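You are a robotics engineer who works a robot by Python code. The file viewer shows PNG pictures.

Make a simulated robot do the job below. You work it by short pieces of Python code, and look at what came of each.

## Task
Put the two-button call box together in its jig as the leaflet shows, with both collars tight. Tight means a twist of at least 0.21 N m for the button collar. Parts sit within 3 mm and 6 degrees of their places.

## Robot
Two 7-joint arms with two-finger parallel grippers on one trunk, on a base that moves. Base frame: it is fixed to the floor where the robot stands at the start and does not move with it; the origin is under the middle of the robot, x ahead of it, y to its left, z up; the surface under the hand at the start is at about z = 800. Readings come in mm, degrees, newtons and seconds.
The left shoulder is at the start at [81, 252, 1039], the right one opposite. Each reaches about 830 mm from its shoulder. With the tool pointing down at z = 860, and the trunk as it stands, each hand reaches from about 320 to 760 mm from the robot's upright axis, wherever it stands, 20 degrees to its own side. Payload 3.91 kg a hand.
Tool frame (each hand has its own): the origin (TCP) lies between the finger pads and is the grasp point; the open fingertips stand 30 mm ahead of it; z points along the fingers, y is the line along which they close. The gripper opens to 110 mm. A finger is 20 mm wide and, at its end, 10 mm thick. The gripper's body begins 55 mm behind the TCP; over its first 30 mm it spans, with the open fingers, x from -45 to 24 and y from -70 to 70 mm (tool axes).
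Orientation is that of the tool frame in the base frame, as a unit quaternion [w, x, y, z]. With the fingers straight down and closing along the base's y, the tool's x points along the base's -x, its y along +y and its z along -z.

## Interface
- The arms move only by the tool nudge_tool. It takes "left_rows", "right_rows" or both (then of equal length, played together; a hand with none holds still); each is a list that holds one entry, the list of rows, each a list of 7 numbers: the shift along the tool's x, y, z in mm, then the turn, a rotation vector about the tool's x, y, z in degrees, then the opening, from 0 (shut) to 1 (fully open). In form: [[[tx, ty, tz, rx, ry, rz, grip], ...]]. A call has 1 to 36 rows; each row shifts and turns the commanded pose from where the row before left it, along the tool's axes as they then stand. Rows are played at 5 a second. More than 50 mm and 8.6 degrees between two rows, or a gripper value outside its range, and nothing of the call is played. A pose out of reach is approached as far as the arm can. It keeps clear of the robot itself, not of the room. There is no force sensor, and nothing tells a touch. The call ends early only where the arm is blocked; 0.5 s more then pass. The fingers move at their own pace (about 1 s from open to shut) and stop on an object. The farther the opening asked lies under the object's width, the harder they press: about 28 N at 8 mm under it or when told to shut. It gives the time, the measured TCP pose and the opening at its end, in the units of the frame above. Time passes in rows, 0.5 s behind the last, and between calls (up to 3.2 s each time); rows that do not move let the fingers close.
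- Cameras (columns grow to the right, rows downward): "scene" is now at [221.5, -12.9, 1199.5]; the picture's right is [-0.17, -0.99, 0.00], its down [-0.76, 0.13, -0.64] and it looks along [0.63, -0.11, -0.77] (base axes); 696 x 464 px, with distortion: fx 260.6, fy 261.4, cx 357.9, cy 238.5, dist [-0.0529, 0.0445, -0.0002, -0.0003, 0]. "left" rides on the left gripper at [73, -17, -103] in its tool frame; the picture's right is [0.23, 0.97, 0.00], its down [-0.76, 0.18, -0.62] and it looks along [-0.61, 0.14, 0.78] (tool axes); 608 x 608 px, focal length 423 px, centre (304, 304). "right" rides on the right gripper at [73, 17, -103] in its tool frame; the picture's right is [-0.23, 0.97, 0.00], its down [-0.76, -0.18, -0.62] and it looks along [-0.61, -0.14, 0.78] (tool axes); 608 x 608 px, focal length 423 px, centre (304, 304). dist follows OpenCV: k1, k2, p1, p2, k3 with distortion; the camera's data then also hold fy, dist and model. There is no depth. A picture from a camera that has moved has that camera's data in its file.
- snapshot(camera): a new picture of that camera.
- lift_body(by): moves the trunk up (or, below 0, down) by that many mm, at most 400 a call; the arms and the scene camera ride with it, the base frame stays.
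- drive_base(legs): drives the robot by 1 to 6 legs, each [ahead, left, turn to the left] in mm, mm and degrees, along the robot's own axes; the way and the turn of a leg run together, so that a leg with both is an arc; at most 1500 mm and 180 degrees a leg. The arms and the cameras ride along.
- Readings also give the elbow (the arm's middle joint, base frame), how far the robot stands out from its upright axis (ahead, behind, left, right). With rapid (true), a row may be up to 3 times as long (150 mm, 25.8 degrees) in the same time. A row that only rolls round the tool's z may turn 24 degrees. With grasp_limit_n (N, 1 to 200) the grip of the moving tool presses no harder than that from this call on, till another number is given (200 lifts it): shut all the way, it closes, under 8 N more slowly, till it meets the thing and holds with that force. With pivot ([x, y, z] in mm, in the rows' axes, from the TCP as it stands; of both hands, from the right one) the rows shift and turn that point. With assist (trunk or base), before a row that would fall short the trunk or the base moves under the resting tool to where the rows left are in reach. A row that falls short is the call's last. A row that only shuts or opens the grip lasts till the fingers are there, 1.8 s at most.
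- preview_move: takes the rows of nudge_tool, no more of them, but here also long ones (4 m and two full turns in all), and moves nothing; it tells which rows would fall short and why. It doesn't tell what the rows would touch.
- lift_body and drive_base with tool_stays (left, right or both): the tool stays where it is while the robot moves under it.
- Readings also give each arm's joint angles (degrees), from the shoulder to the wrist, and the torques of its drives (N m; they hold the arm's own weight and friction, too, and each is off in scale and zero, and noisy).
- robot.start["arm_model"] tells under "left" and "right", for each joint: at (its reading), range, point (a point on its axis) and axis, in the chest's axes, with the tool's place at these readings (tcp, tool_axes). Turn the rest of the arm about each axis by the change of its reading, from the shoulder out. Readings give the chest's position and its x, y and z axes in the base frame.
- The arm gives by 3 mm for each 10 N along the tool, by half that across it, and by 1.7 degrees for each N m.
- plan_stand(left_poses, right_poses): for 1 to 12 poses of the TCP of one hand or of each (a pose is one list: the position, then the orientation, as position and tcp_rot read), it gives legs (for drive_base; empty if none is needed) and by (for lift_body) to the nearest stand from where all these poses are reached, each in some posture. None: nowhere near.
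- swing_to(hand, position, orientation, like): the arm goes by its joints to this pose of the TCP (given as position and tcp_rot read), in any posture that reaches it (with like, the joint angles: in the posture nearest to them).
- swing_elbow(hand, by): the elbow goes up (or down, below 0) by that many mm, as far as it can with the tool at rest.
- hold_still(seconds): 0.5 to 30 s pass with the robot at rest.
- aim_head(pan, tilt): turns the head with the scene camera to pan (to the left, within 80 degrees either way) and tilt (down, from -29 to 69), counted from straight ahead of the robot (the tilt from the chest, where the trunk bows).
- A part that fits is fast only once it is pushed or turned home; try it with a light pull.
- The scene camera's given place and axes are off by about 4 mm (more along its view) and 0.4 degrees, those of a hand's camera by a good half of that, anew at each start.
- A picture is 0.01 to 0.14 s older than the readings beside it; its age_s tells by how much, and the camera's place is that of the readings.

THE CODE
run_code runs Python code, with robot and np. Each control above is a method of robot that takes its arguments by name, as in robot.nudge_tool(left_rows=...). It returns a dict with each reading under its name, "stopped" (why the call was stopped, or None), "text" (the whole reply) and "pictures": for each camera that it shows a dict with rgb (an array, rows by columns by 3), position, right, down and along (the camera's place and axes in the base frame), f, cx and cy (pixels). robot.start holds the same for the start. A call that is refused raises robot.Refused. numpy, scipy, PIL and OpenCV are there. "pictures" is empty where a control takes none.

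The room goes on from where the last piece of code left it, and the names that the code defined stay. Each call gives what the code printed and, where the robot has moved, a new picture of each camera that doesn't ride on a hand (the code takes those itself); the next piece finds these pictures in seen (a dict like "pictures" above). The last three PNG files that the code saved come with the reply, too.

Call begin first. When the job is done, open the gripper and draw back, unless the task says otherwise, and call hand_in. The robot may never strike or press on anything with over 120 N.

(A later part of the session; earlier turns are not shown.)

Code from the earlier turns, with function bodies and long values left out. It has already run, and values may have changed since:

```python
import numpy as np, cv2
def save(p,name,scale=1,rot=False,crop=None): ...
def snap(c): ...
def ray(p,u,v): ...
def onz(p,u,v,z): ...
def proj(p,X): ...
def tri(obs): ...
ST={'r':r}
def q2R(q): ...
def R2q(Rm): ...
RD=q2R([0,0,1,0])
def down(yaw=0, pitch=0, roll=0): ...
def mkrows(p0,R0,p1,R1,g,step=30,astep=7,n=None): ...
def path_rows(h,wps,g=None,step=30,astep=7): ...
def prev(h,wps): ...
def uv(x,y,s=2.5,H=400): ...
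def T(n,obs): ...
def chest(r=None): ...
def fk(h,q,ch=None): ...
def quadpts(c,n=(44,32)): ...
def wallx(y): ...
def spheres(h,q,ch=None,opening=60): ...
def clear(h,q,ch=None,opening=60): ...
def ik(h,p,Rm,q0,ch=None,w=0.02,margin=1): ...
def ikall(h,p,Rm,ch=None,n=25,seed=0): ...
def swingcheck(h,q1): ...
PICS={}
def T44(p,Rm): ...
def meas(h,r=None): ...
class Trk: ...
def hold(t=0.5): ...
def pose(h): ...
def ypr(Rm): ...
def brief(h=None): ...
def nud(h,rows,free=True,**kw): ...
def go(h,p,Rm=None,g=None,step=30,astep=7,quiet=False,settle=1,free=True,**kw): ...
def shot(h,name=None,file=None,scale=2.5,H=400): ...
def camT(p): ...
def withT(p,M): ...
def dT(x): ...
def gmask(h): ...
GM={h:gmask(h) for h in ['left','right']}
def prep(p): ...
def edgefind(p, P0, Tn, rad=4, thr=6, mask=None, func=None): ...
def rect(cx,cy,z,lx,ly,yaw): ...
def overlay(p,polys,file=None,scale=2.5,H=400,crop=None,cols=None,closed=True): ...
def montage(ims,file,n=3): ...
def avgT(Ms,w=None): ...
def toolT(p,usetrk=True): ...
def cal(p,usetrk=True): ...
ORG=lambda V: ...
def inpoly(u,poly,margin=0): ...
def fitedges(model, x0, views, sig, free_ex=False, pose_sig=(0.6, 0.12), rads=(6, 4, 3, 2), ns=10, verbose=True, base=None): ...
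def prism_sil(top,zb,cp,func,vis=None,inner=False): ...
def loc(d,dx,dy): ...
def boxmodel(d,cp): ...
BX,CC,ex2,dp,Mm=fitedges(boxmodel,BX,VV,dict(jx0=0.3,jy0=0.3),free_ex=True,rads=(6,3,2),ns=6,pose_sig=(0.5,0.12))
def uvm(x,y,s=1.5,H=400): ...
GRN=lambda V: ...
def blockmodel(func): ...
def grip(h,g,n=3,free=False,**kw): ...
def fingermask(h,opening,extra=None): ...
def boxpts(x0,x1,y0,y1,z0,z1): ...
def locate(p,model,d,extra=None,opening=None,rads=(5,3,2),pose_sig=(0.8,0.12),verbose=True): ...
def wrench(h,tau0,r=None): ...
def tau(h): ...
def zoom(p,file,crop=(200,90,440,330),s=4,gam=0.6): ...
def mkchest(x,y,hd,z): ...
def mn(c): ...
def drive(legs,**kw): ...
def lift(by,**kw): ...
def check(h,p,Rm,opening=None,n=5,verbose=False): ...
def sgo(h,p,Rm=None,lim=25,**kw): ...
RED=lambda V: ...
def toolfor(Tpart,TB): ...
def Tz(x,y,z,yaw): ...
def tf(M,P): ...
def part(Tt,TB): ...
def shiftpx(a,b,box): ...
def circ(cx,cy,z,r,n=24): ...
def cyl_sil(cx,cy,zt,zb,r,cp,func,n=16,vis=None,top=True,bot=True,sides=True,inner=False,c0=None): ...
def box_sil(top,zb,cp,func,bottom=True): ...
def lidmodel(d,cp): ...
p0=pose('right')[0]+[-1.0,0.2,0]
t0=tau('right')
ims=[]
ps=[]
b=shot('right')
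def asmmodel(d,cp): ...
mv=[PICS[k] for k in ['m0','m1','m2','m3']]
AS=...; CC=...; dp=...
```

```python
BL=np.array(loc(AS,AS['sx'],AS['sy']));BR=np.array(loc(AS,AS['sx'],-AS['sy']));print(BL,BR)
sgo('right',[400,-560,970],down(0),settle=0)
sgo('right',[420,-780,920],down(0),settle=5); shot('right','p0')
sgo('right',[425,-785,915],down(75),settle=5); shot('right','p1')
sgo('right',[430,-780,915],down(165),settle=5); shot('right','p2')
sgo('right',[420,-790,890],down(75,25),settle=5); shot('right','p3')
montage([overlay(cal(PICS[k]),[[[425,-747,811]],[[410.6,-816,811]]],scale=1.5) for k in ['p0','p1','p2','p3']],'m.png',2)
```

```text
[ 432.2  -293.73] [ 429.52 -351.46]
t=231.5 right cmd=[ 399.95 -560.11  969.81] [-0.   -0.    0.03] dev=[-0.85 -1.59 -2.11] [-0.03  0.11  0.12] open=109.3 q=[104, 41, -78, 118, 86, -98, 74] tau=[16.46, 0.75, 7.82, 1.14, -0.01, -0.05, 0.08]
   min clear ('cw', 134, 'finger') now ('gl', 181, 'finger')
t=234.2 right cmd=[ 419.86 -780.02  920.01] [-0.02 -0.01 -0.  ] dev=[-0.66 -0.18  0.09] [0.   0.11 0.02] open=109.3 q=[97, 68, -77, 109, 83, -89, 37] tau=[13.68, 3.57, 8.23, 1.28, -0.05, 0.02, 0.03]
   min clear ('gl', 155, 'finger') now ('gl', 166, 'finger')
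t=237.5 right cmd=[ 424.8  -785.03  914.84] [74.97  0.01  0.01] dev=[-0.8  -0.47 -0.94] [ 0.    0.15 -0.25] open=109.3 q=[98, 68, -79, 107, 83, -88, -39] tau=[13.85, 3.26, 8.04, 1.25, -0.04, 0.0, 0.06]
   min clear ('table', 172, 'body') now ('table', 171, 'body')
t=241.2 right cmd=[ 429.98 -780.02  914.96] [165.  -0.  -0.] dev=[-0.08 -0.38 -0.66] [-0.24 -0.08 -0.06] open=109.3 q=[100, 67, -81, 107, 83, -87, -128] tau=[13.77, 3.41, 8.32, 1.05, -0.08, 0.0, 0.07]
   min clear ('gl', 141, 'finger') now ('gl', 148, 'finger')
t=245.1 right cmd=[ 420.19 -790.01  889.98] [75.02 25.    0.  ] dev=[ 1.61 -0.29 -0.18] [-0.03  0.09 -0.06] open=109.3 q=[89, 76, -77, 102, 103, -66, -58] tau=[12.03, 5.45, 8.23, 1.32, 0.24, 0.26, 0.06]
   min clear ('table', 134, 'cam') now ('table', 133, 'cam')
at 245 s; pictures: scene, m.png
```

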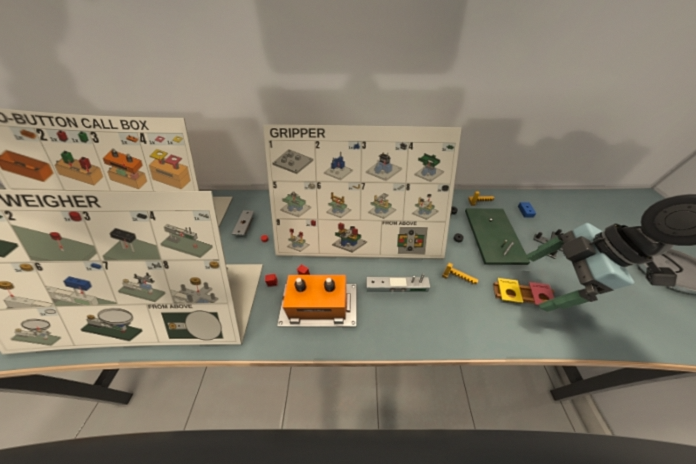

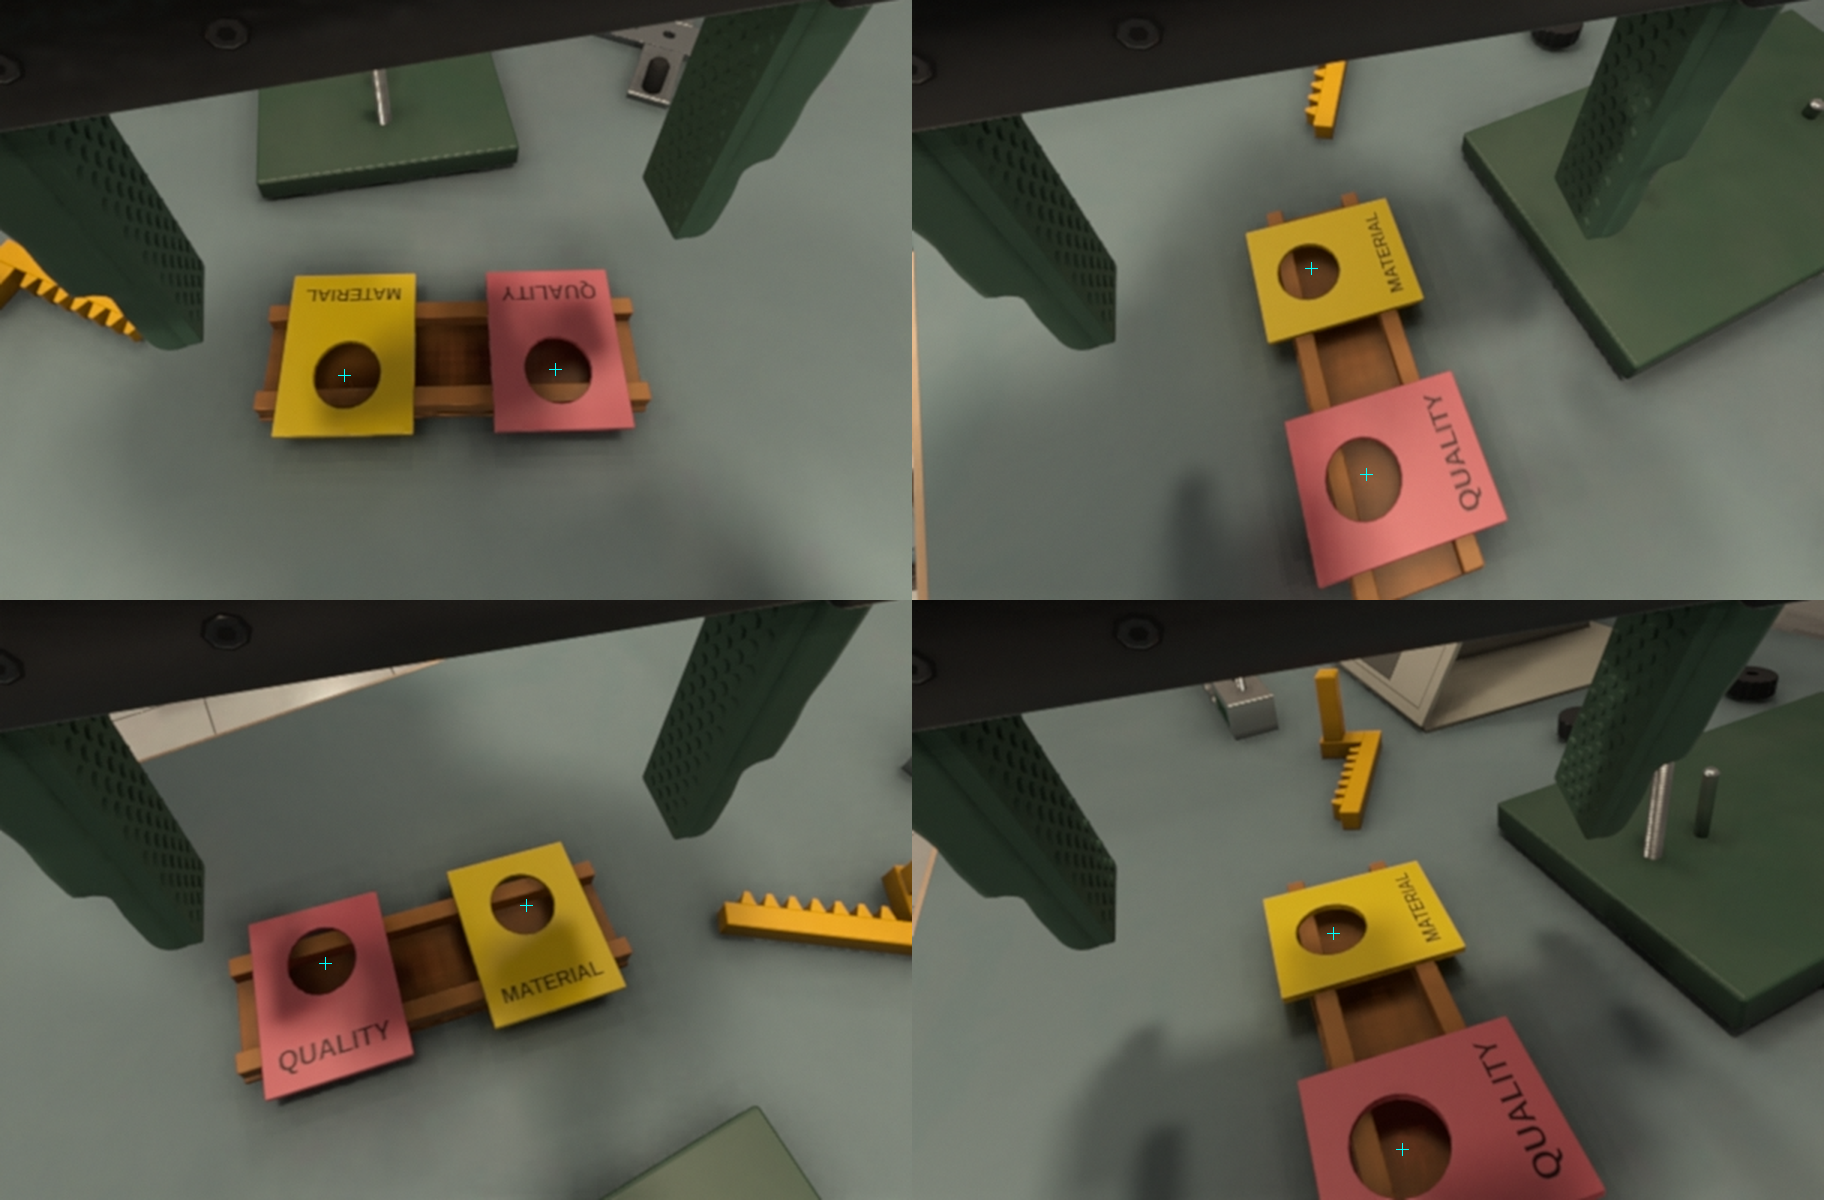

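```python
YEL=lambda V:(V[...,1]+V[...,0])/2-V[...,2]
PNK=lambda V:(V[...,0]-V[...,1])+0.5*V[...,2]
def platemodel(func):
    def m(d,cp):
        S=box_sil(rect(d['cx'],d['cy'],d['zt'],d['lx'],d['ly'],d['yaw']),d['zt']-d['th'],cp,func)[:4]
        X,Y=loc(d,d['hx'],0)
        v=cp[:2]-np.array([d.get('x0',X),d.get('y0',Y)]);a0=np.arctan2(v[1],v[0]);aa=a0+np.linspace(-np.pi/2,3*np.pi/2,17);k=1/(0.5+0.5*np.cos(np.pi/16))
        for i in range(16):
            z=d['zt'] if i<8 else d['zt']-d['th'];P=lambda a,r:np.array([X+r*np.cos(a),Y+r*np.sin(a),z])
            S.append((P(aa[i],d['rh']*k),P(aa[i+1],d['rh']*k),func,P((aa[i]+aa[i+1])/2,d['rh']+2),None))
        return S
    return m
pv=[PICS[k] for k in ['p0','p1','p2','p3']]
c0,c2=cal(pv[0]),cal(pv[2])
for n,A,B in [('y',[(296,275),(416,274),(414,433),(272,437)],[(626,987),(496,1027),(447,872),(560,842)]),('p',[(487,271),(605,269),(635,427),(495,432)],[(414,1054),(266,1099),(249,925),(376,892)])]:
    X=np.array([tri([(c0,*uvm(*a)),(c2,*uvm(b[0],b[1]-600))])[0] for a,b in zip(A,B)]);print(X,X.mean(0))
    e=(X[0]+X[1]-X[2]-X[3])/2
    d0=dict(cx=X[:,0].mean(),cy=X[:,1].mean(),yaw=np.degrees(np.arctan2(e[1],e[0]))+180,zt=X[:,2].mean(),th=2,lx=np.linalg.norm(e),ly=np.linalg.norm(X[0]-X[1]),hx=6,rh=11.5)
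    d,CC,_,dp,_=fitedges(platemodel(YEL if n=='y' else PNK),d0,pv,dict(th=1),rads=(5,3,2))
    if n=='y': PY=d
    else: PP=d
montage([overlay(c,[np.array(s[:2]) for s in platemodel(YEL)(PY,c['position'])+platemodel(PNK)(PP,c['position'])],scale=2,crop=(130,0,480,280)) for c in CC],'m.png',2)
```

```text
[[ 464.37 -734.5   813.22]
 [ 454.93 -777.12  812.8 ]
 [ 401.36 -765.91  812.82]
 [ 410.39 -722.86  812.49]] [ 432.76 -750.1   812.83]
n [56, 56, 56, 56] med|e| 0.12 cx=432.49±0.35 cy=-749.93±0.47 yaw=168.17±0.18 zt=813.54±0.84 th=0.22±0.24 lx=54.84±0.25 ly=44.01±0.23 hx=8.53±0.10 rh=11.13±0.08
[[ 449.92 -802.68  813.17]
 [ 440.53 -845.19  813.42]
 [ 387.01 -834.09  812.87]
 [ 395.94 -791.06  811.82]] [ 418.35 -818.25  812.82]
n [56, 70, 56, 49] med|e| 0.15 cx=418.15±0.33 cy=-818.08±0.33 yaw=168.15±0.16 zt=813.70±0.84 th=1.46±0.33 lx=54.71±0.25 ly=43.73±0.21 hx=8.52±0.08 rh=11.32±0.07
at 245 s; pictures: m.png
```

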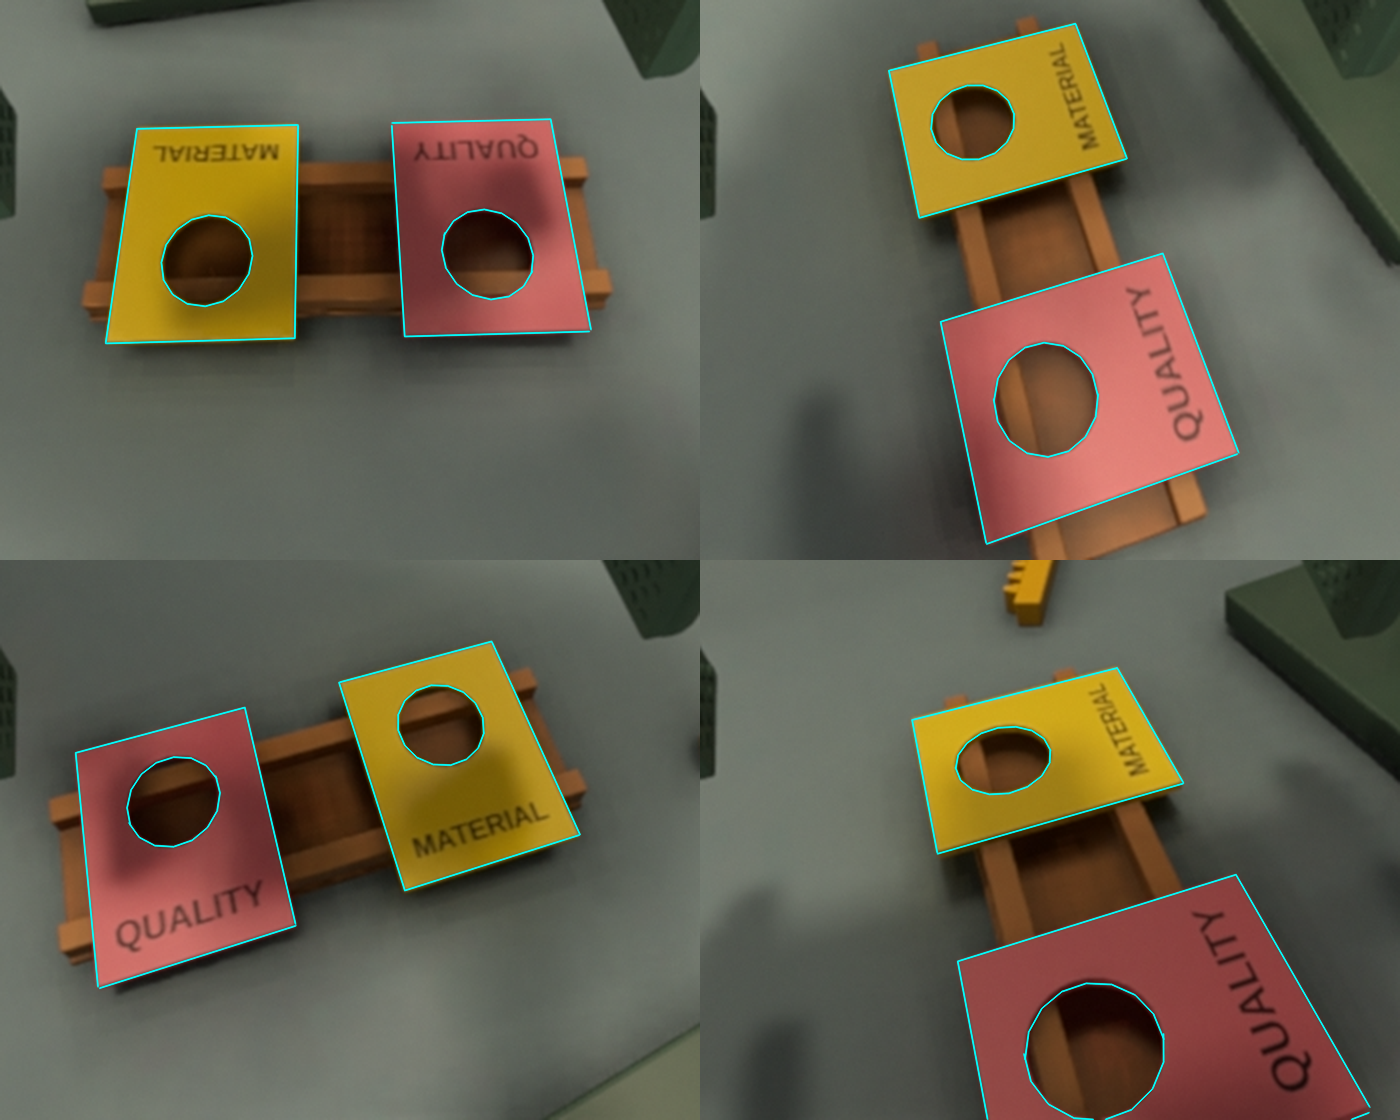

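```python
sgo('right',[425,-770,920],down(0),settle=0,g=0.65)
Rpk=down(PY['yaw']+90)
sgo('right',[PY['cx'],PY['cy'],880],Rpk,settle=5); a=shot('right','y0')
Tt,c=locate(a,platemodel(YEL),PY)
t0=tau('right')
off=Tt[:3,3]-pose('right')[0];off[2]=0
sgo('right',np.array([PY['cx'],PY['cy'],838.8])-off*0.7,Rpk,settle=5,step=8); a=shot('right','y1');print(wrench('right',t0))
Tt,c=locate(a,platemodel(YEL),PY)
overlay(c,[np.array(s[:2]) for s in platemodel(YEL)(PY,c['position'])],'a.png',scale=2)
```

```text
t=248.0 right cmd=[ 425.   -770.06  920.14] [-0.    0.01 -0.01] dev=[ 0.   -1.34  1.36] [ 0.01 -0.11  0.  ] open=71.7 q=[101, 67, -82, 109, 83, -88, 39] tau=[13.49, 2.25, 8.58, 1.37, -0.11, 0.03, -0.01]
   min clear ('table', 144, 'body') now ('gl', 168, 'finger')
t=252.0 right cmd=[ 432.5  -749.95  879.9 ] [-101.83   -0.01   -0.  ] dev=[ 0.1  -0.85 -1.3 ] [-0.01 -0.    0.06] open=71.7 q=[95, 63, -81, 107, 79, -84, 143] tau=[14.53, 3.36, 8.33, 1.68, -0.05, 0.03, 0.02]
   min clear ('gl', 127, 'cam') now ('gl', 126, 'cam')
n [78] med|e| 0.09 dummy=0.00±1.00
tool by vision [ 431.41 -750.8   878.9 ] [-101.79   -0.     -0.01] minus cmd [-1.09 -0.84 -0.99]
t=254.3 right cmd=[ 433.14 -749.38  838.75] [-101.84   -0.     -0.01] dev=[-1.44 -1.02 -0.75] [-0.   -0.01  0.07] open=71.7 q=[91, 61, -82, 104, 76, -80, 142] tau=[14.69, 4.41, 7.99, 1.6, -0.08, 0.05, 0.06]
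   min clear ('table', 96, 'body') now ('table', 94, 'body')
[ 0.06 -0.38 -0.36]
n [85] med|e| 0.17 dummy=0.00±1.00
tool by vision [ 431.66 -751.08  838.5 ] [-101.75   -0.03   -0.02] minus cmd [-1.48 -1.7  -0.25]
at 254 s; pictures: scene, a.png
```

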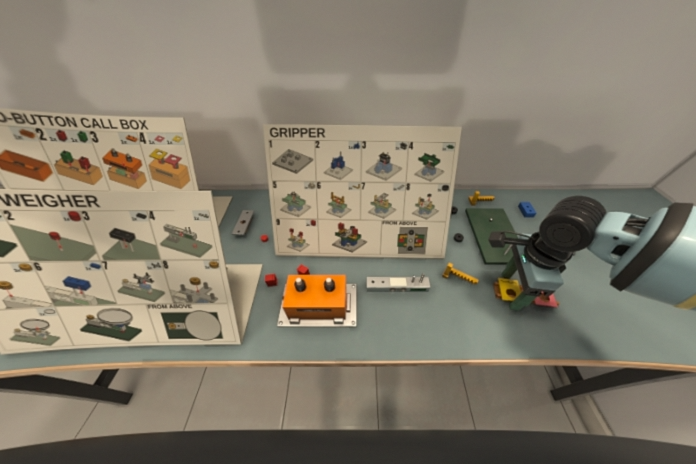

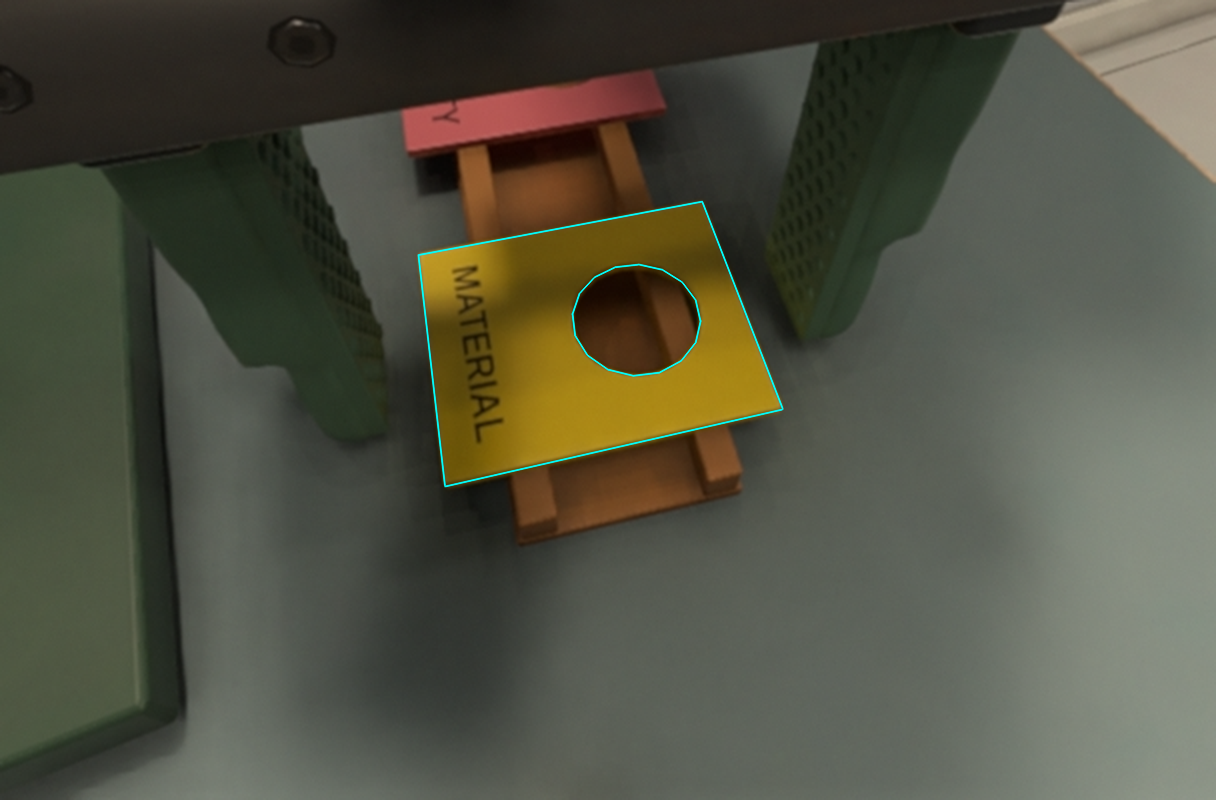

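```python
go('right',pose('right')[0]+[0.8,1.0,0],settle=2)
grip('right',0.54,2); grip('right',0.0,4,grasp_limit_n=16)
a=shot('right','y2');Tt,c=locate(a,platemodel(YEL),PY)
go('right',pose('right')[0]+[0,0,15],step=5,settle=0)
go('right',pose('right')[0]+[0,0,45],step=15,settle=3); b=shot('right','y3')
def inhand(p,model,d0,sig,opening=None,rads=(5,3,2),mask=True):
    # model in a frame fixed to the tool: origin TCP, x=-tool x, y=tool y, z=-tool z
    h=p['hand'];old=GM[h];GM[h]=fingermask(h,opening if opening is not None else ST['r'][h+'_opening']) if mask else np.zeros((608,608),np.uint8)
    try: d,C,_,_,_=fitedges(model,d0,[p],sig,rads=rads,pose_sig=(1e-3,1e-3),ns=14,base=[T44([0,0,0],RD)])
    finally: GM[h]=old
    return d,C[0]
FIX=1e-3
HY,c=inhand(b,platemodel(YEL),dict(PY,cx=0,cy=0,yaw=-90,zt=-25,th=1,rh=11.25,lx=54.8,ly=43.9),dict(th=0.5,lx=0.2,ly=0.2,hx=0.1,rh=0.2,zt=1.0))
overlay(c,[np.array(s[:2]) for s in platemodel(YEL)(HY,c['position'])],'a.png',scale=2)
```

```text
t=255.0 right cmd=[ 433.92 -748.42  838.69] [-101.84   -0.01   -0.01] dev=[-0.22 -1.18 -1.09] [-0.01 -0.01  0.07] open=71.7 q=[91, 61, -82, 104, 76, -80, 142] tau=[14.91, 3.95, 8.21, 1.6, -0.05, 0.03, 0.02]
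t=255.8 right cmd=[ 433.92 -748.42  838.69] [-101.84   -0.01   -0.01] dev=[-0.22 -1.18 -1.09] [-0.01 -0.01  0.07] open=59.6 q=[91, 61, -82, 104, 76, -80, 142] tau=[14.25, 4.36, 8.11, 1.88, -0.05, 0.02, 0.05]
t=257.2 right cmd=[ 433.92 -748.42  838.69] [-101.84   -0.01   -0.01] dev=[-0.32 -1.18 -1.09] [-0.01 -0.01  0.07] open=54.2 q=[91, 61, -82, 104, 76, -80, 142] tau=[14.35, 4.12, 8.08, 1.98, -0.09, 0.01, 0.06]
n [59] med|e| 0.19 dummy=0.00±1.00
tool by vision [ 432.47 -749.33  838.22] [-101.78   -0.01   -0.02] minus cmd [-1.45 -0.91 -0.46]
t=258.2 right cmd=[ 433.82 -748.42  853.69] [-101.85   -0.01   -0.01] dev=[-1.72  0.12  0.01] [-0.02 -0.17  0.08] open=54.2 q=[92, 62, -81, 105, 77, -82, 143] tau=[14.62, 3.62, 8.29, 1.42, 0.01, -0.06, 0.02]
t=259.4 right cmd=[ 433.79 -748.43  898.67] [-101.85   -0.01   -0.01] dev=[-0.49 -0.27 -0.27] [-0.01 -0.01  0.08] open=54.2 q=[97, 63, -80, 108, 81, -87, 143] tau=[13.75, 2.73, 8.18, 1.29, -0.06, 0.1, 0.06]
n [61] med|e| 0.22 cx=0.97±0.34 cy=0.16±0.15 yaw=-89.95±0.26 zt=-25.22±0.54 th=1.48±0.31 lx=54.76±0.19 ly=43.92±0.17 hx=8.51±0.10 rh=11.30±0.10
at 259 s; pictures: scene, a.png
```

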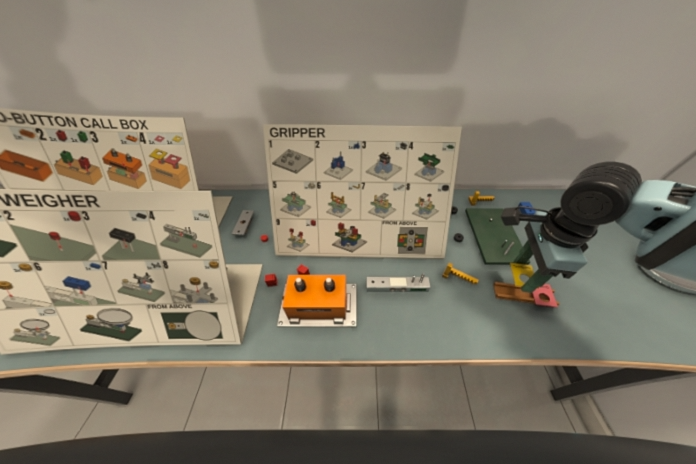

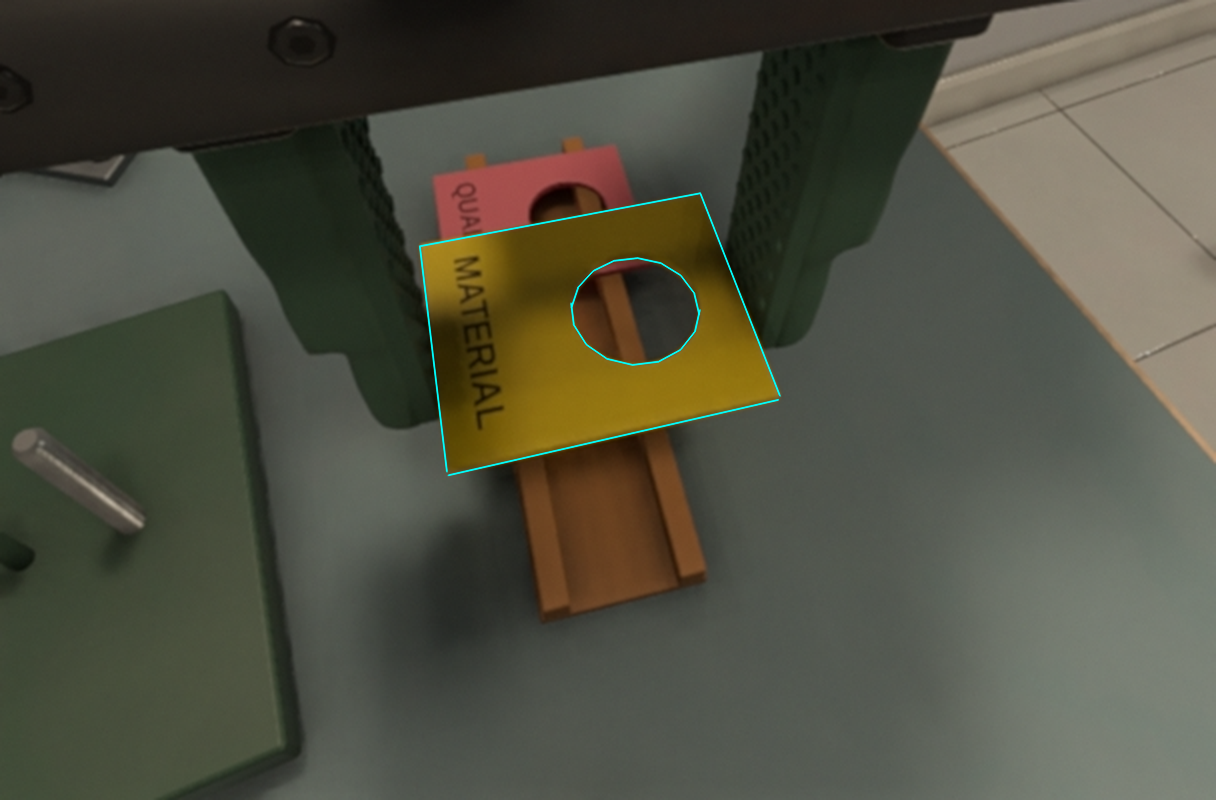

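```python
RDi=np.linalg.inv(T44([0,0,0],RD))
def holeT(H): return RDi@Tz(H['cx'],H['cy'],H['zt'],H['yaw'])@Tz(H['hx'],0,0,0)
TP=holeT(HY)
sgo('right',[420,-700,950],down(-10),settle=0)
sgo('right',[415,-450,960],down(80),settle=0)
p,Rm=toolfor(Tz(*BL,905,AS['yaw']),TP);print(p,ypr(Rm))
sgo('right',p+[0,0,20],Rm,settle=0)
sgo('right',p,Rm,settle=5,step=10); b=shot('right','y4')
HPL=[boxpts(-25,23,-29,29,24,28)]
Tt,c=locate(b,asmmodel,AS,HPL);print(part(Tt,TP),BL)
overlay(c,[np.array(s[:2]) for s in asmmodel(AS,c['position'])]+[tf(Tt@TP,circ(0,0,0,11.3))],'a.png',scale=2.5)
```

```text
t=262.7 right cmd=[ 419.97 -700.02  949.93] [-10.01  -0.     0.  ] dev=[-0.37 -0.48 -1.73] [-0.23  0.02 -0.21] open=54.2 q=[105, 60, -81, 114, 86, -93, 61] tau=[14.46, 1.53, 8.59, 0.76, 0.01, -0.09, 0.1]
   min clear ('gl', 135, 'finger') now ('gl', 154, 'finger')
t=265.8 right cmd=[ 415.01 -450.02  960.05] [80.    0.   -0.01] dev=[ 0.49 -0.58  1.45] [-0.28 -0.37 -0.14] open=54.2 q=[108, 22, -84, 107, 85, -95, 2] tau=[17.4, -0.35, 8.39, 1.15, -0.14, 0.1, 0.08]
   min clear ('gl', 142, 'finger') now ('gl', 144, 'finger')
[ 423.82 -294.3   930.22] [87.29 -0.    0.  ]
t=267.5 right cmd=[ 423.86 -294.4   950.27] [87.28  0.01 -0.  ] dev=[ 1.04 -2.4   0.23] [-0.09 -0.08 -0.19] open=54.2 q=[109, -5, -87, 81, 83, -93, -4] tau=[18.31, -0.97, 8.41, 1.1, 0.01, -0.1, 0.08]
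   min clear ('cw', 76, 'body') now ('cw', 80, 'body')
t=269.2 right cmd=[ 423.85 -294.39  930.17] [87.28  0.   -0.  ] dev=[ 0.05 -0.81 -0.27] [-0.09 -0.07 -0.2 ] open=54.2 q=[107, -5, -88, 81, 82, -92, -4] tau=[17.93, -0.97, 8.1, 1.42, -0.06, -0.03, 0.04]
   min clear ('cw', 76, 'body') now ('cw', 78, 'body')
n [63] med|e| 0.29 dummy=0.00±1.00
tool by vision [ 424.42 -295.26  929.43] [87.1  -0.07 -0.08] minus cmd [ 0.57 -0.87 -0.74]
(array([ 432.83, -294.74,  904.23]), array([-2.85, -0.08, -0.07])) [ 432.2  -293.73]
at 269 s; pictures: scene, a.png
```

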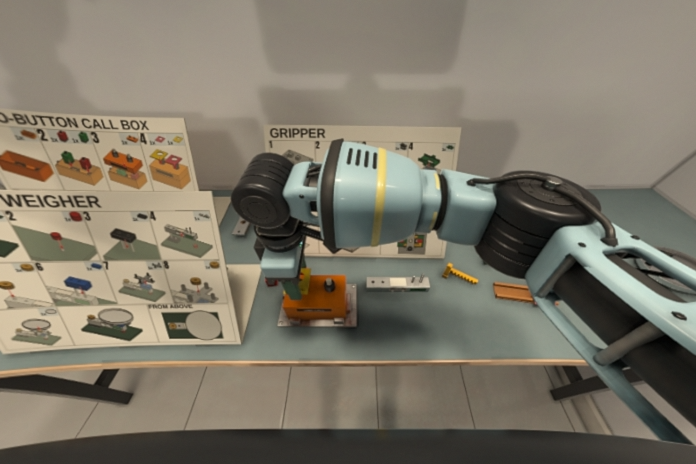

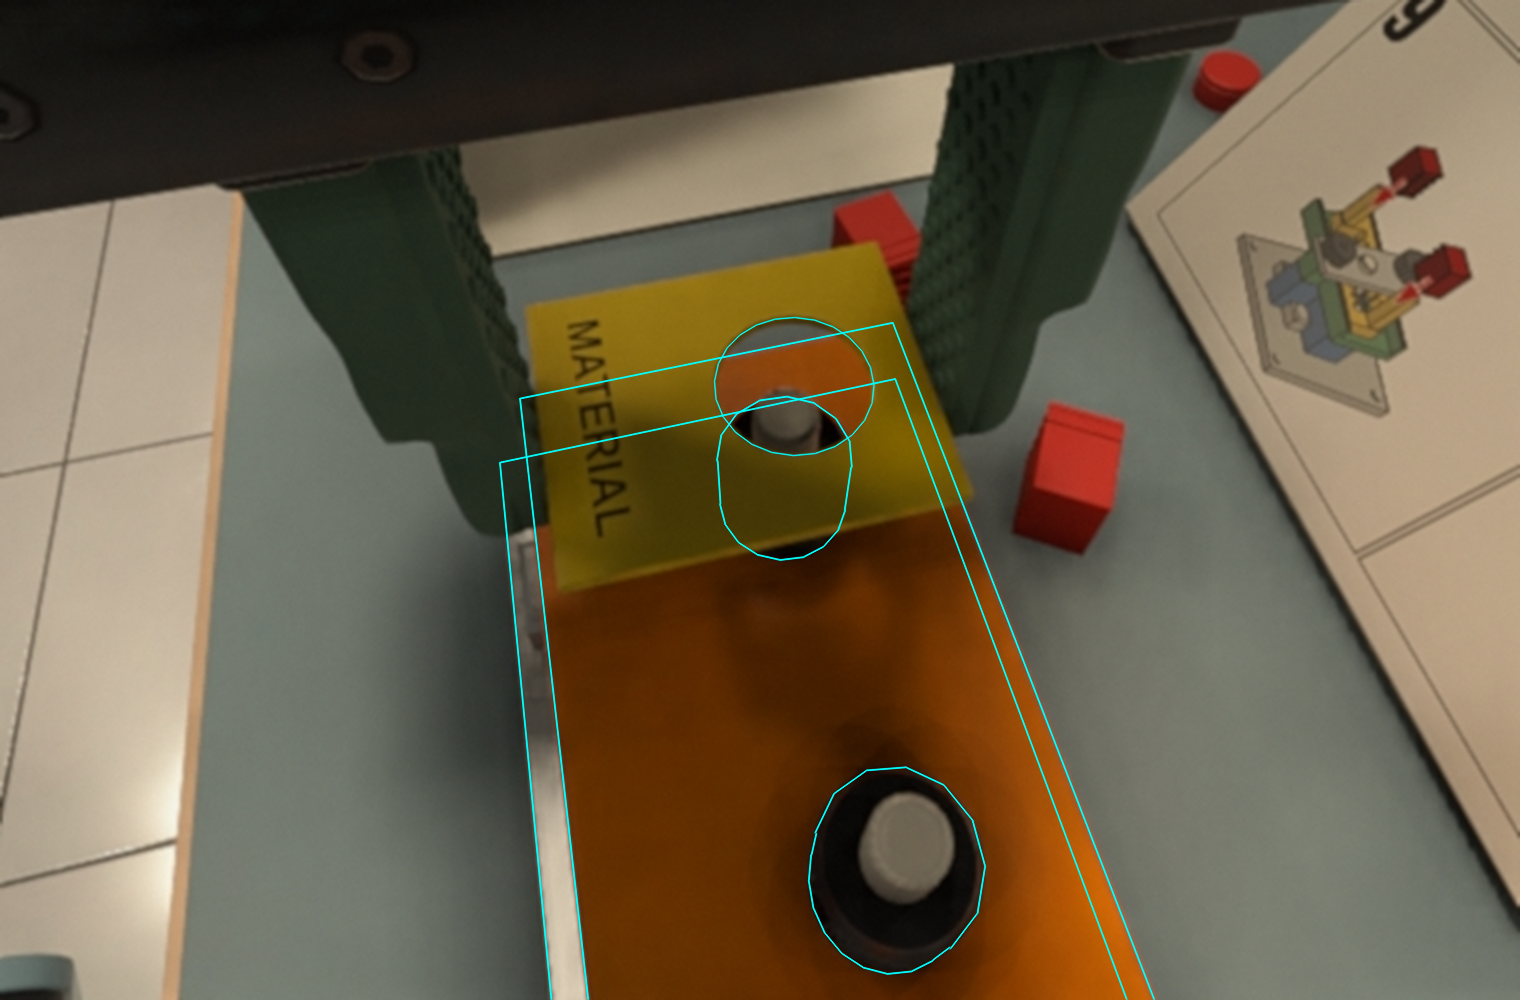

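```python
off=Tt[:3,3]-pose('right')[0]
p,_=toolfor(Tz(*BL,884.5,AS['yaw']),TP)
go('right',p-off+[0,0,15],step=5,settle=0,quiet=True)
go('right',p-off,step=5,settle=5); b=shot('right','y5')
Tt,c=locate(b,asmmodel,AS,HPL);print(part(Tt,TP),BL)
overlay(c,[circ(*BL,880.7,10.8),tf(Tt@TP,circ(0,0,0,11.3))],'a.png',scale=8,crop=(230,190,350,300),cols=[(0,255,255),(255,0,255)])
zoom(b,'b.png',crop=(230,190,350,300),s=8)
```

```text
t=271.5 right cmd=[ 423.21 -293.53  910.39] [87.27  0.01 -0.03] dev=[-1.01 -1.27 -0.19] [-0.09 -0.05 -0.19] open=54.2 q=[105, -5, -89, 80, 80, -90, -4] tau=[18.18, -1.23, 8.11, 1.5, -0.03, -0.02, 0.05]
n [66] med|e| 0.28 dummy=0.00±1.00
tool by vision [ 423.03 -294.53  909.95] [87.08 -0.09 -0.14] minus cmd [-0.17 -1.   -0.44]
(array([ 431.48, -294.03,  884.76]), array([-2.86, -0.14, -0.09])) [ 432.2  -293.73]
at 272 s; pictures: scene, a.png, b.png
```

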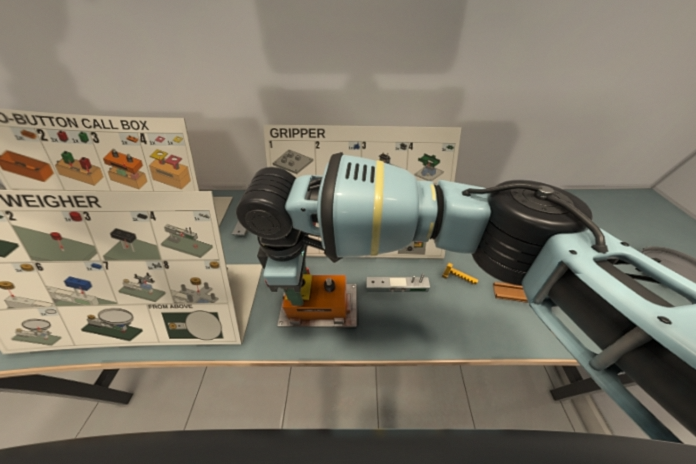

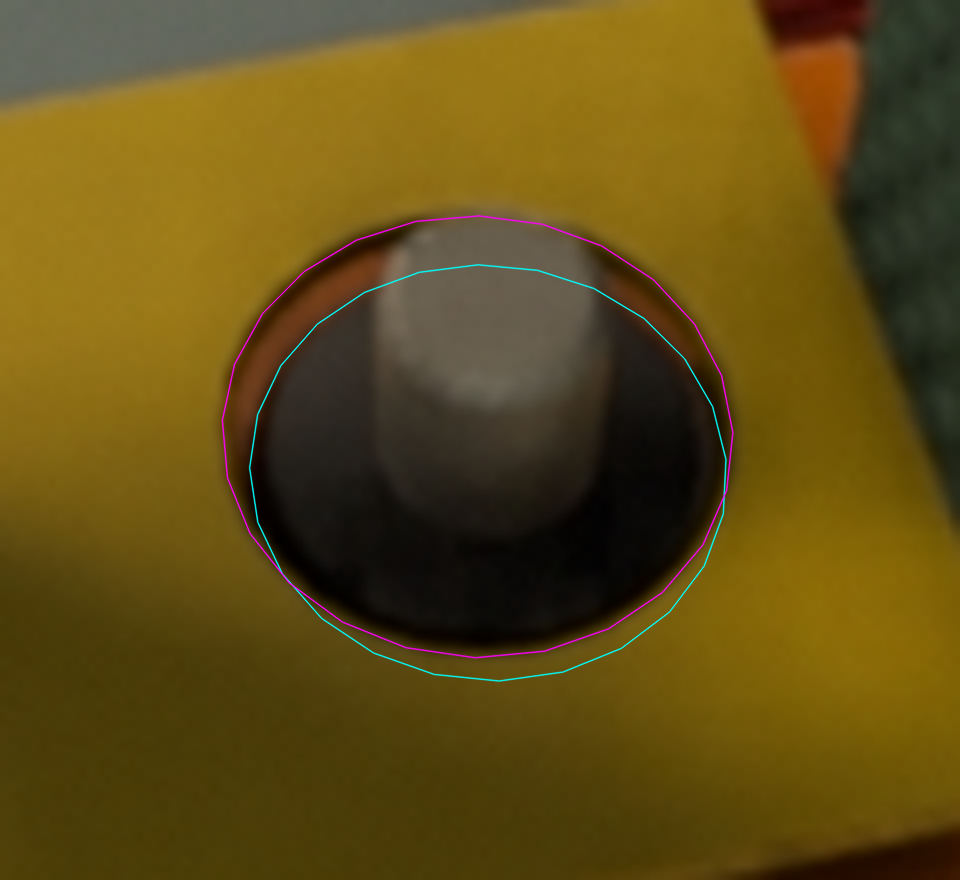

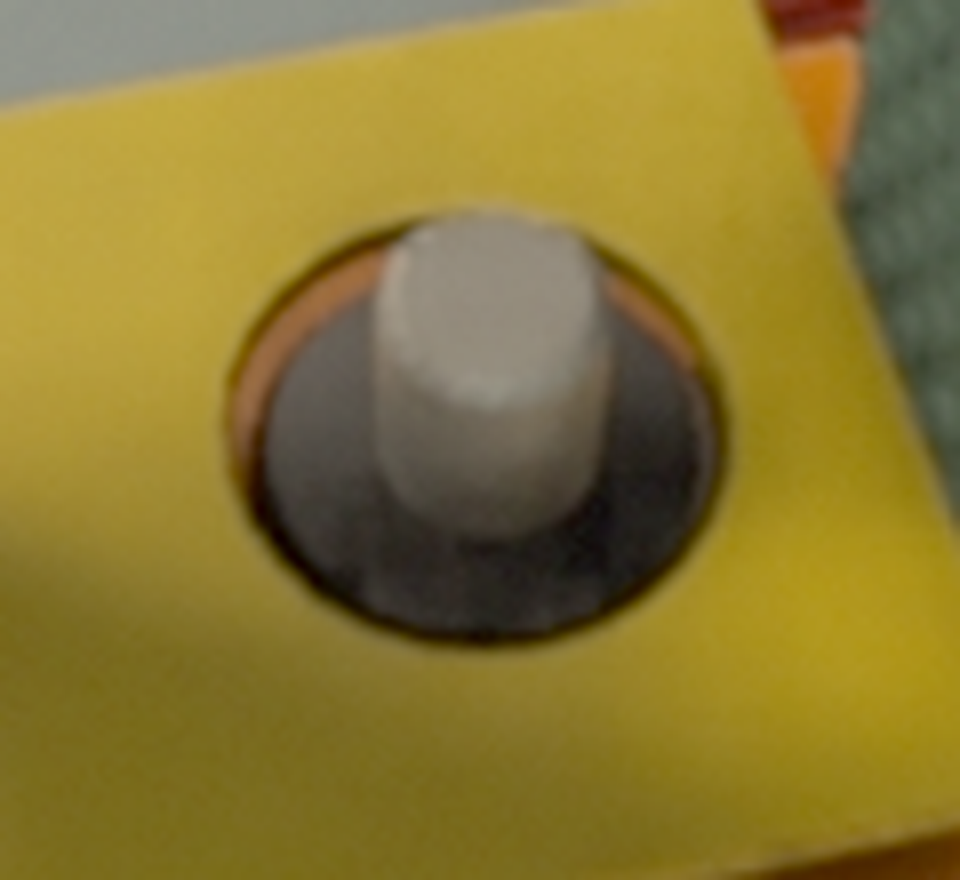

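```python
p0=pose('right')[0]+[0.7,0.2,0]
go('right',p0,settle=3);t0=tau('right');ref=shot('right')
for z in (908,906,903,899,896):
    go('right',[p0[0],p0[1],z],step=2,settle=2,free=False); b=shot('right')
    s=shiftpx(ref,b,(350,180,390,280));F=wrench('right',t0);print('   plate shift',s,'F',F)
    if abs(s[:2]).max()>1.5 or F[2]<-3: break
Tt,c=locate(b,asmmodel,AS,HPL);print(part(Tt,TP),BL)
overlay(c,[circ(*BL,880.7,10.8),tf(Tt@TP,circ(0,0,0,11.3))],'a.png',scale=2,cols=[(0,255,255),(255,0,255)])
```

```text
t=272.4 right cmd=[ 424.02 -293.35  910.38] [87.26  0.01 -0.03] dev=[ 0.78 -0.05  0.32] [-0.09 -0.05 -0.26] open=54.2 q=[105, -5, -89, 80, 80, -90, -5] tau=[17.86, -1.48, 8.07, 1.49, -0.08, 0.0, 0.05]
t=273.3 right cmd=[ 423.91 -293.33  908.  ] [87.26  0.01 -0.03] dev=[ 0.09 -1.87 -0.6 ] [-0.09 -0.05 -0.18] open=54.2 q=[105, -5, -89, 80, 80, -90, -5] tau=[17.69, -1.34, 8.05, 1.41, -0.05, -0.04, 0.07]
   plate shift [0.01 0.   1.  ] F [-0.13 -0.21 -0.14]
t=274.0 right cmd=[ 423.91 -293.33  906.  ] [87.26  0.01 -0.03] dev=[ 0.79 -0.97  0.1 ] [-0.09 -0.05 -0.26] open=54.2 q=[104, -5, -89, 80, 80, -90, -5] tau=[18.01, -1.63, 8.17, 1.46, -0.09, 0.0, 0.06]
   plate shift [0. 0. 1.] F [0.04 0.03 0.33]
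t=274.9 right cmd=[ 423.91 -293.33  903.  ] [87.26  0.01 -0.03] dev=[ 0.09 -1.17 -1.4 ] [-0.09 -0.05 -0.18] open=54.2 q=[104, -5, -90, 80, 80, -90, -5] tau=[18.53, -1.41, 8.14, 1.53, -0.03, -0.01, 0.06]
   plate shift [-0.02  0.01  1.  ] F [-0.16 -0.12  0.87]
t=275.8 right cmd=[ 423.91 -293.33  899.  ] [87.26  0.01 -0.03] dev=[ 0.79 -0.17 -0.4 ] [-0.09 -0.05 -0.26] open=54.2 q=[104, -5, -90, 79, 79, -89, -5] tau=[18.24, -1.43, 8.01, 1.79, -0.14, 0.04, 0.08]
   plate shift [-0.01  0.    1.  ] F [0.22 0.15 0.24]
t=276.7 right cmd=[ 423.91 -293.33  896.  ] [87.26  0.01 -0.03] dev=[ 1.09 -0.67 -0.4 ] [-0.09 -0.05 -0.18] open=54.2 q=[104, -5, -90, 79, 79, -89, -5] tau=[17.98, -1.54, 7.9, 1.56, -0.09, 0.02, 0.05]
   plate shift [-0.01  0.    1.  ] F [ 0.04  0.09 -0.21]
n [67] med|e| 0.43 dummy=0.00±1.00
tool by vision [ 424.37 -293.79  895.48] [87.11 -0.1  -0.14] minus cmd [ 0.46 -0.46 -0.52]
(array([ 432.82, -293.28,  870.28]), array([-2.84, -0.14, -0.1 ])) [ 432.2  -293.73]
at 277 s; pictures: scene, a.png
```

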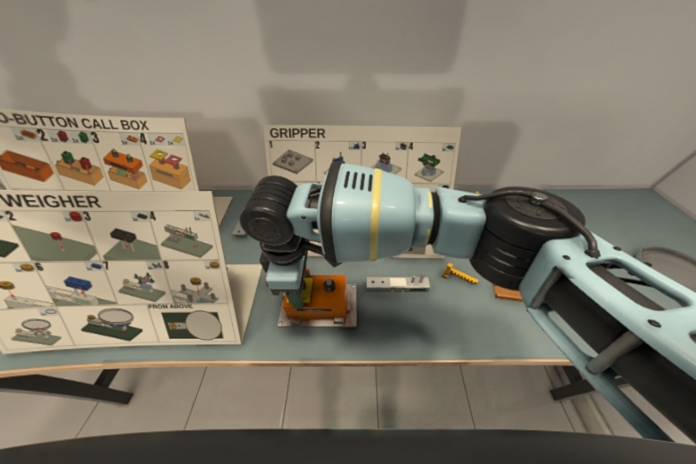

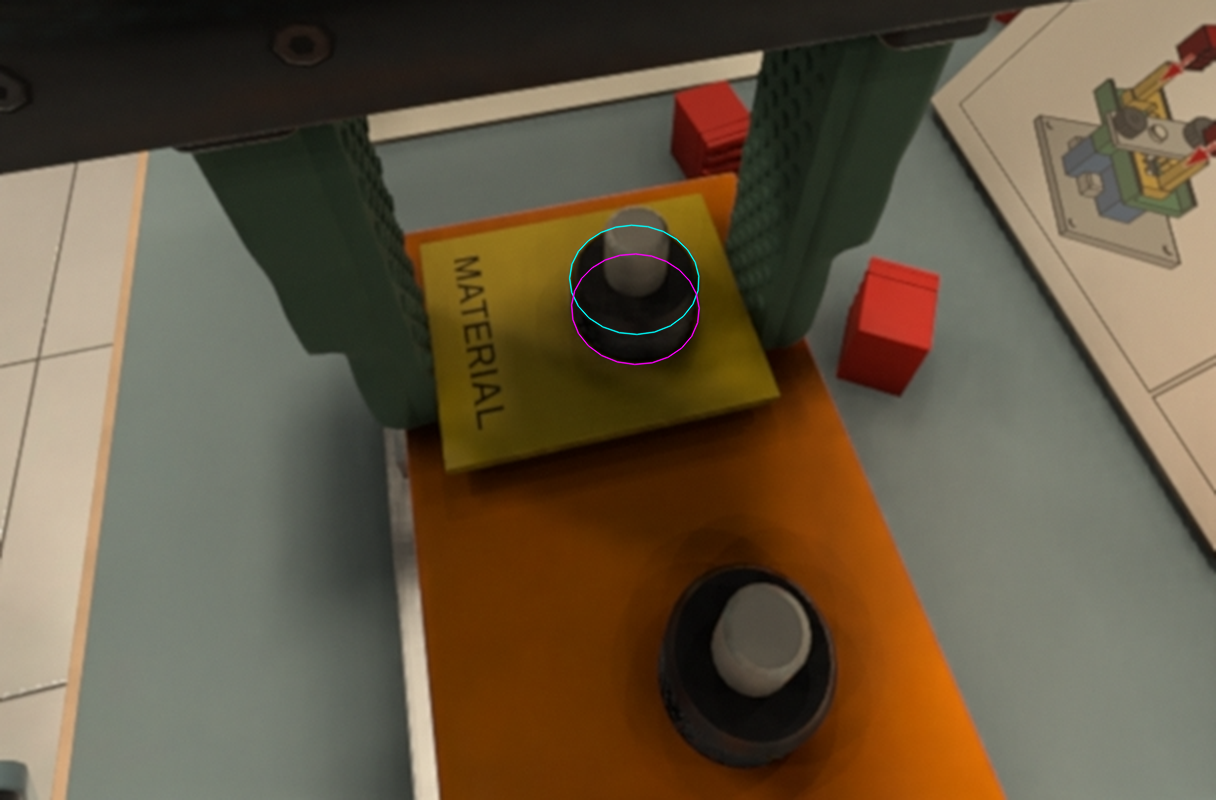

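```python
grip('right',58/110,3); a=shot('right')
grip('right',0.65,2)
go('right',[p0[0],p0[1],945],step=15,settle=0)
sgo('right',[425,-335,965],g=1.0,settle=5); b=shot('right','y6')
def platefit(p,func,B,cmodel=None,extra=None):
    Tt,c=locate(p,cmodel or asmmodel,AS,extra,verbose=False)
    d0=dict(cx=B[0]-8.5,cy=B[1]+0.4,yaw=AS['yaw'],zt=866.8,th=1.6,lx=54.8,ly=43.9,hx=8.5,rh=11.3)
    old=GM[p['hand']];GM[p['hand']]=fingermask(p['hand'],ST['r'][p['hand']+'_opening'])
    try: d,C,_,_,_=fitedges(lambda d,cp:platemodel(func)(d,cp)[:4],d0,[p],dict(th=FIX,lx=0.2,ly=0.2,hx=FIX,rh=FIX,zt=1.0),rads=(7,4,2),pose_sig=(1e-3,1e-3),ns=14,base=[Tt])
    finally: GM[p['hand']]=old
    return d,C[0]
YG=lambda V:V[...,1]-0.45*V[...,0]-0.3*V[...,2]
d,c=platefit(b,YG,BL)
montage([overlay(cal(a),[],scale=1.5),overlay(c,[rect(d['cx'],d['cy'],d['zt'],54.8,43.9,d['yaw'])],scale=1.5)],'m.png',2)
```

```text
t=277.7 right cmd=[ 423.91 -293.33  896.  ] [87.26  0.01 -0.03] dev=[ 1.09 -0.67 -0.4 ] [-0.09 -0.05 -0.18] open=57.7 q=[104, -5, -90, 79, 79, -89, -5] tau=[17.99, -1.69, 7.94, 1.47, -0.06, 0.02, 0.07]
t=278.5 right cmd=[ 423.91 -293.33  896.  ] [87.26  0.01 -0.03] dev=[ 1.19 -0.77 -0.4 ] [-0.09 -0.05 -0.18] open=71.6 q=[104, -5, -90, 79, 79, -89, -5] tau=[17.7, -1.82, 8.14, 1.93, -0.05, -0.02, 0.05]
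t=279.8 right cmd=[ 423.9  -293.34  944.95] [87.26  0.01 -0.04] dev=[-0.7  -0.66 -0.65] [-0.09 -0.2  -0.18] open=71.6 q=[108, -5, -87, 81, 83, -93, -4] tau=[17.96, -1.26, 8.2, 0.96, -0.05, -0.11, -0.02]
t=281.3 right cmd=[ 425.09 -335.05  965.02] [87.25  0.01 -0.03] dev=[ 1.81 -0.75  0.18] [-0.08  0.27 -0.16] open=109.6 q=[109, 2, -85, 88, 85, -95, -4] tau=[18.34, -0.95, 8.39, 0.88, -0.02, 0.01, 0.05]
   min clear ('cw', 84, 'body') now ('cw', 117, 'body')
n [55] med|e| 0.15 cx=424.26±0.10 cy=-292.11±0.36 yaw=-2.95±0.33 zt=866.02±0.62 lx=54.90±0.16 ly=43.63±0.16
at 281 s; pictures: scene, m.png
```

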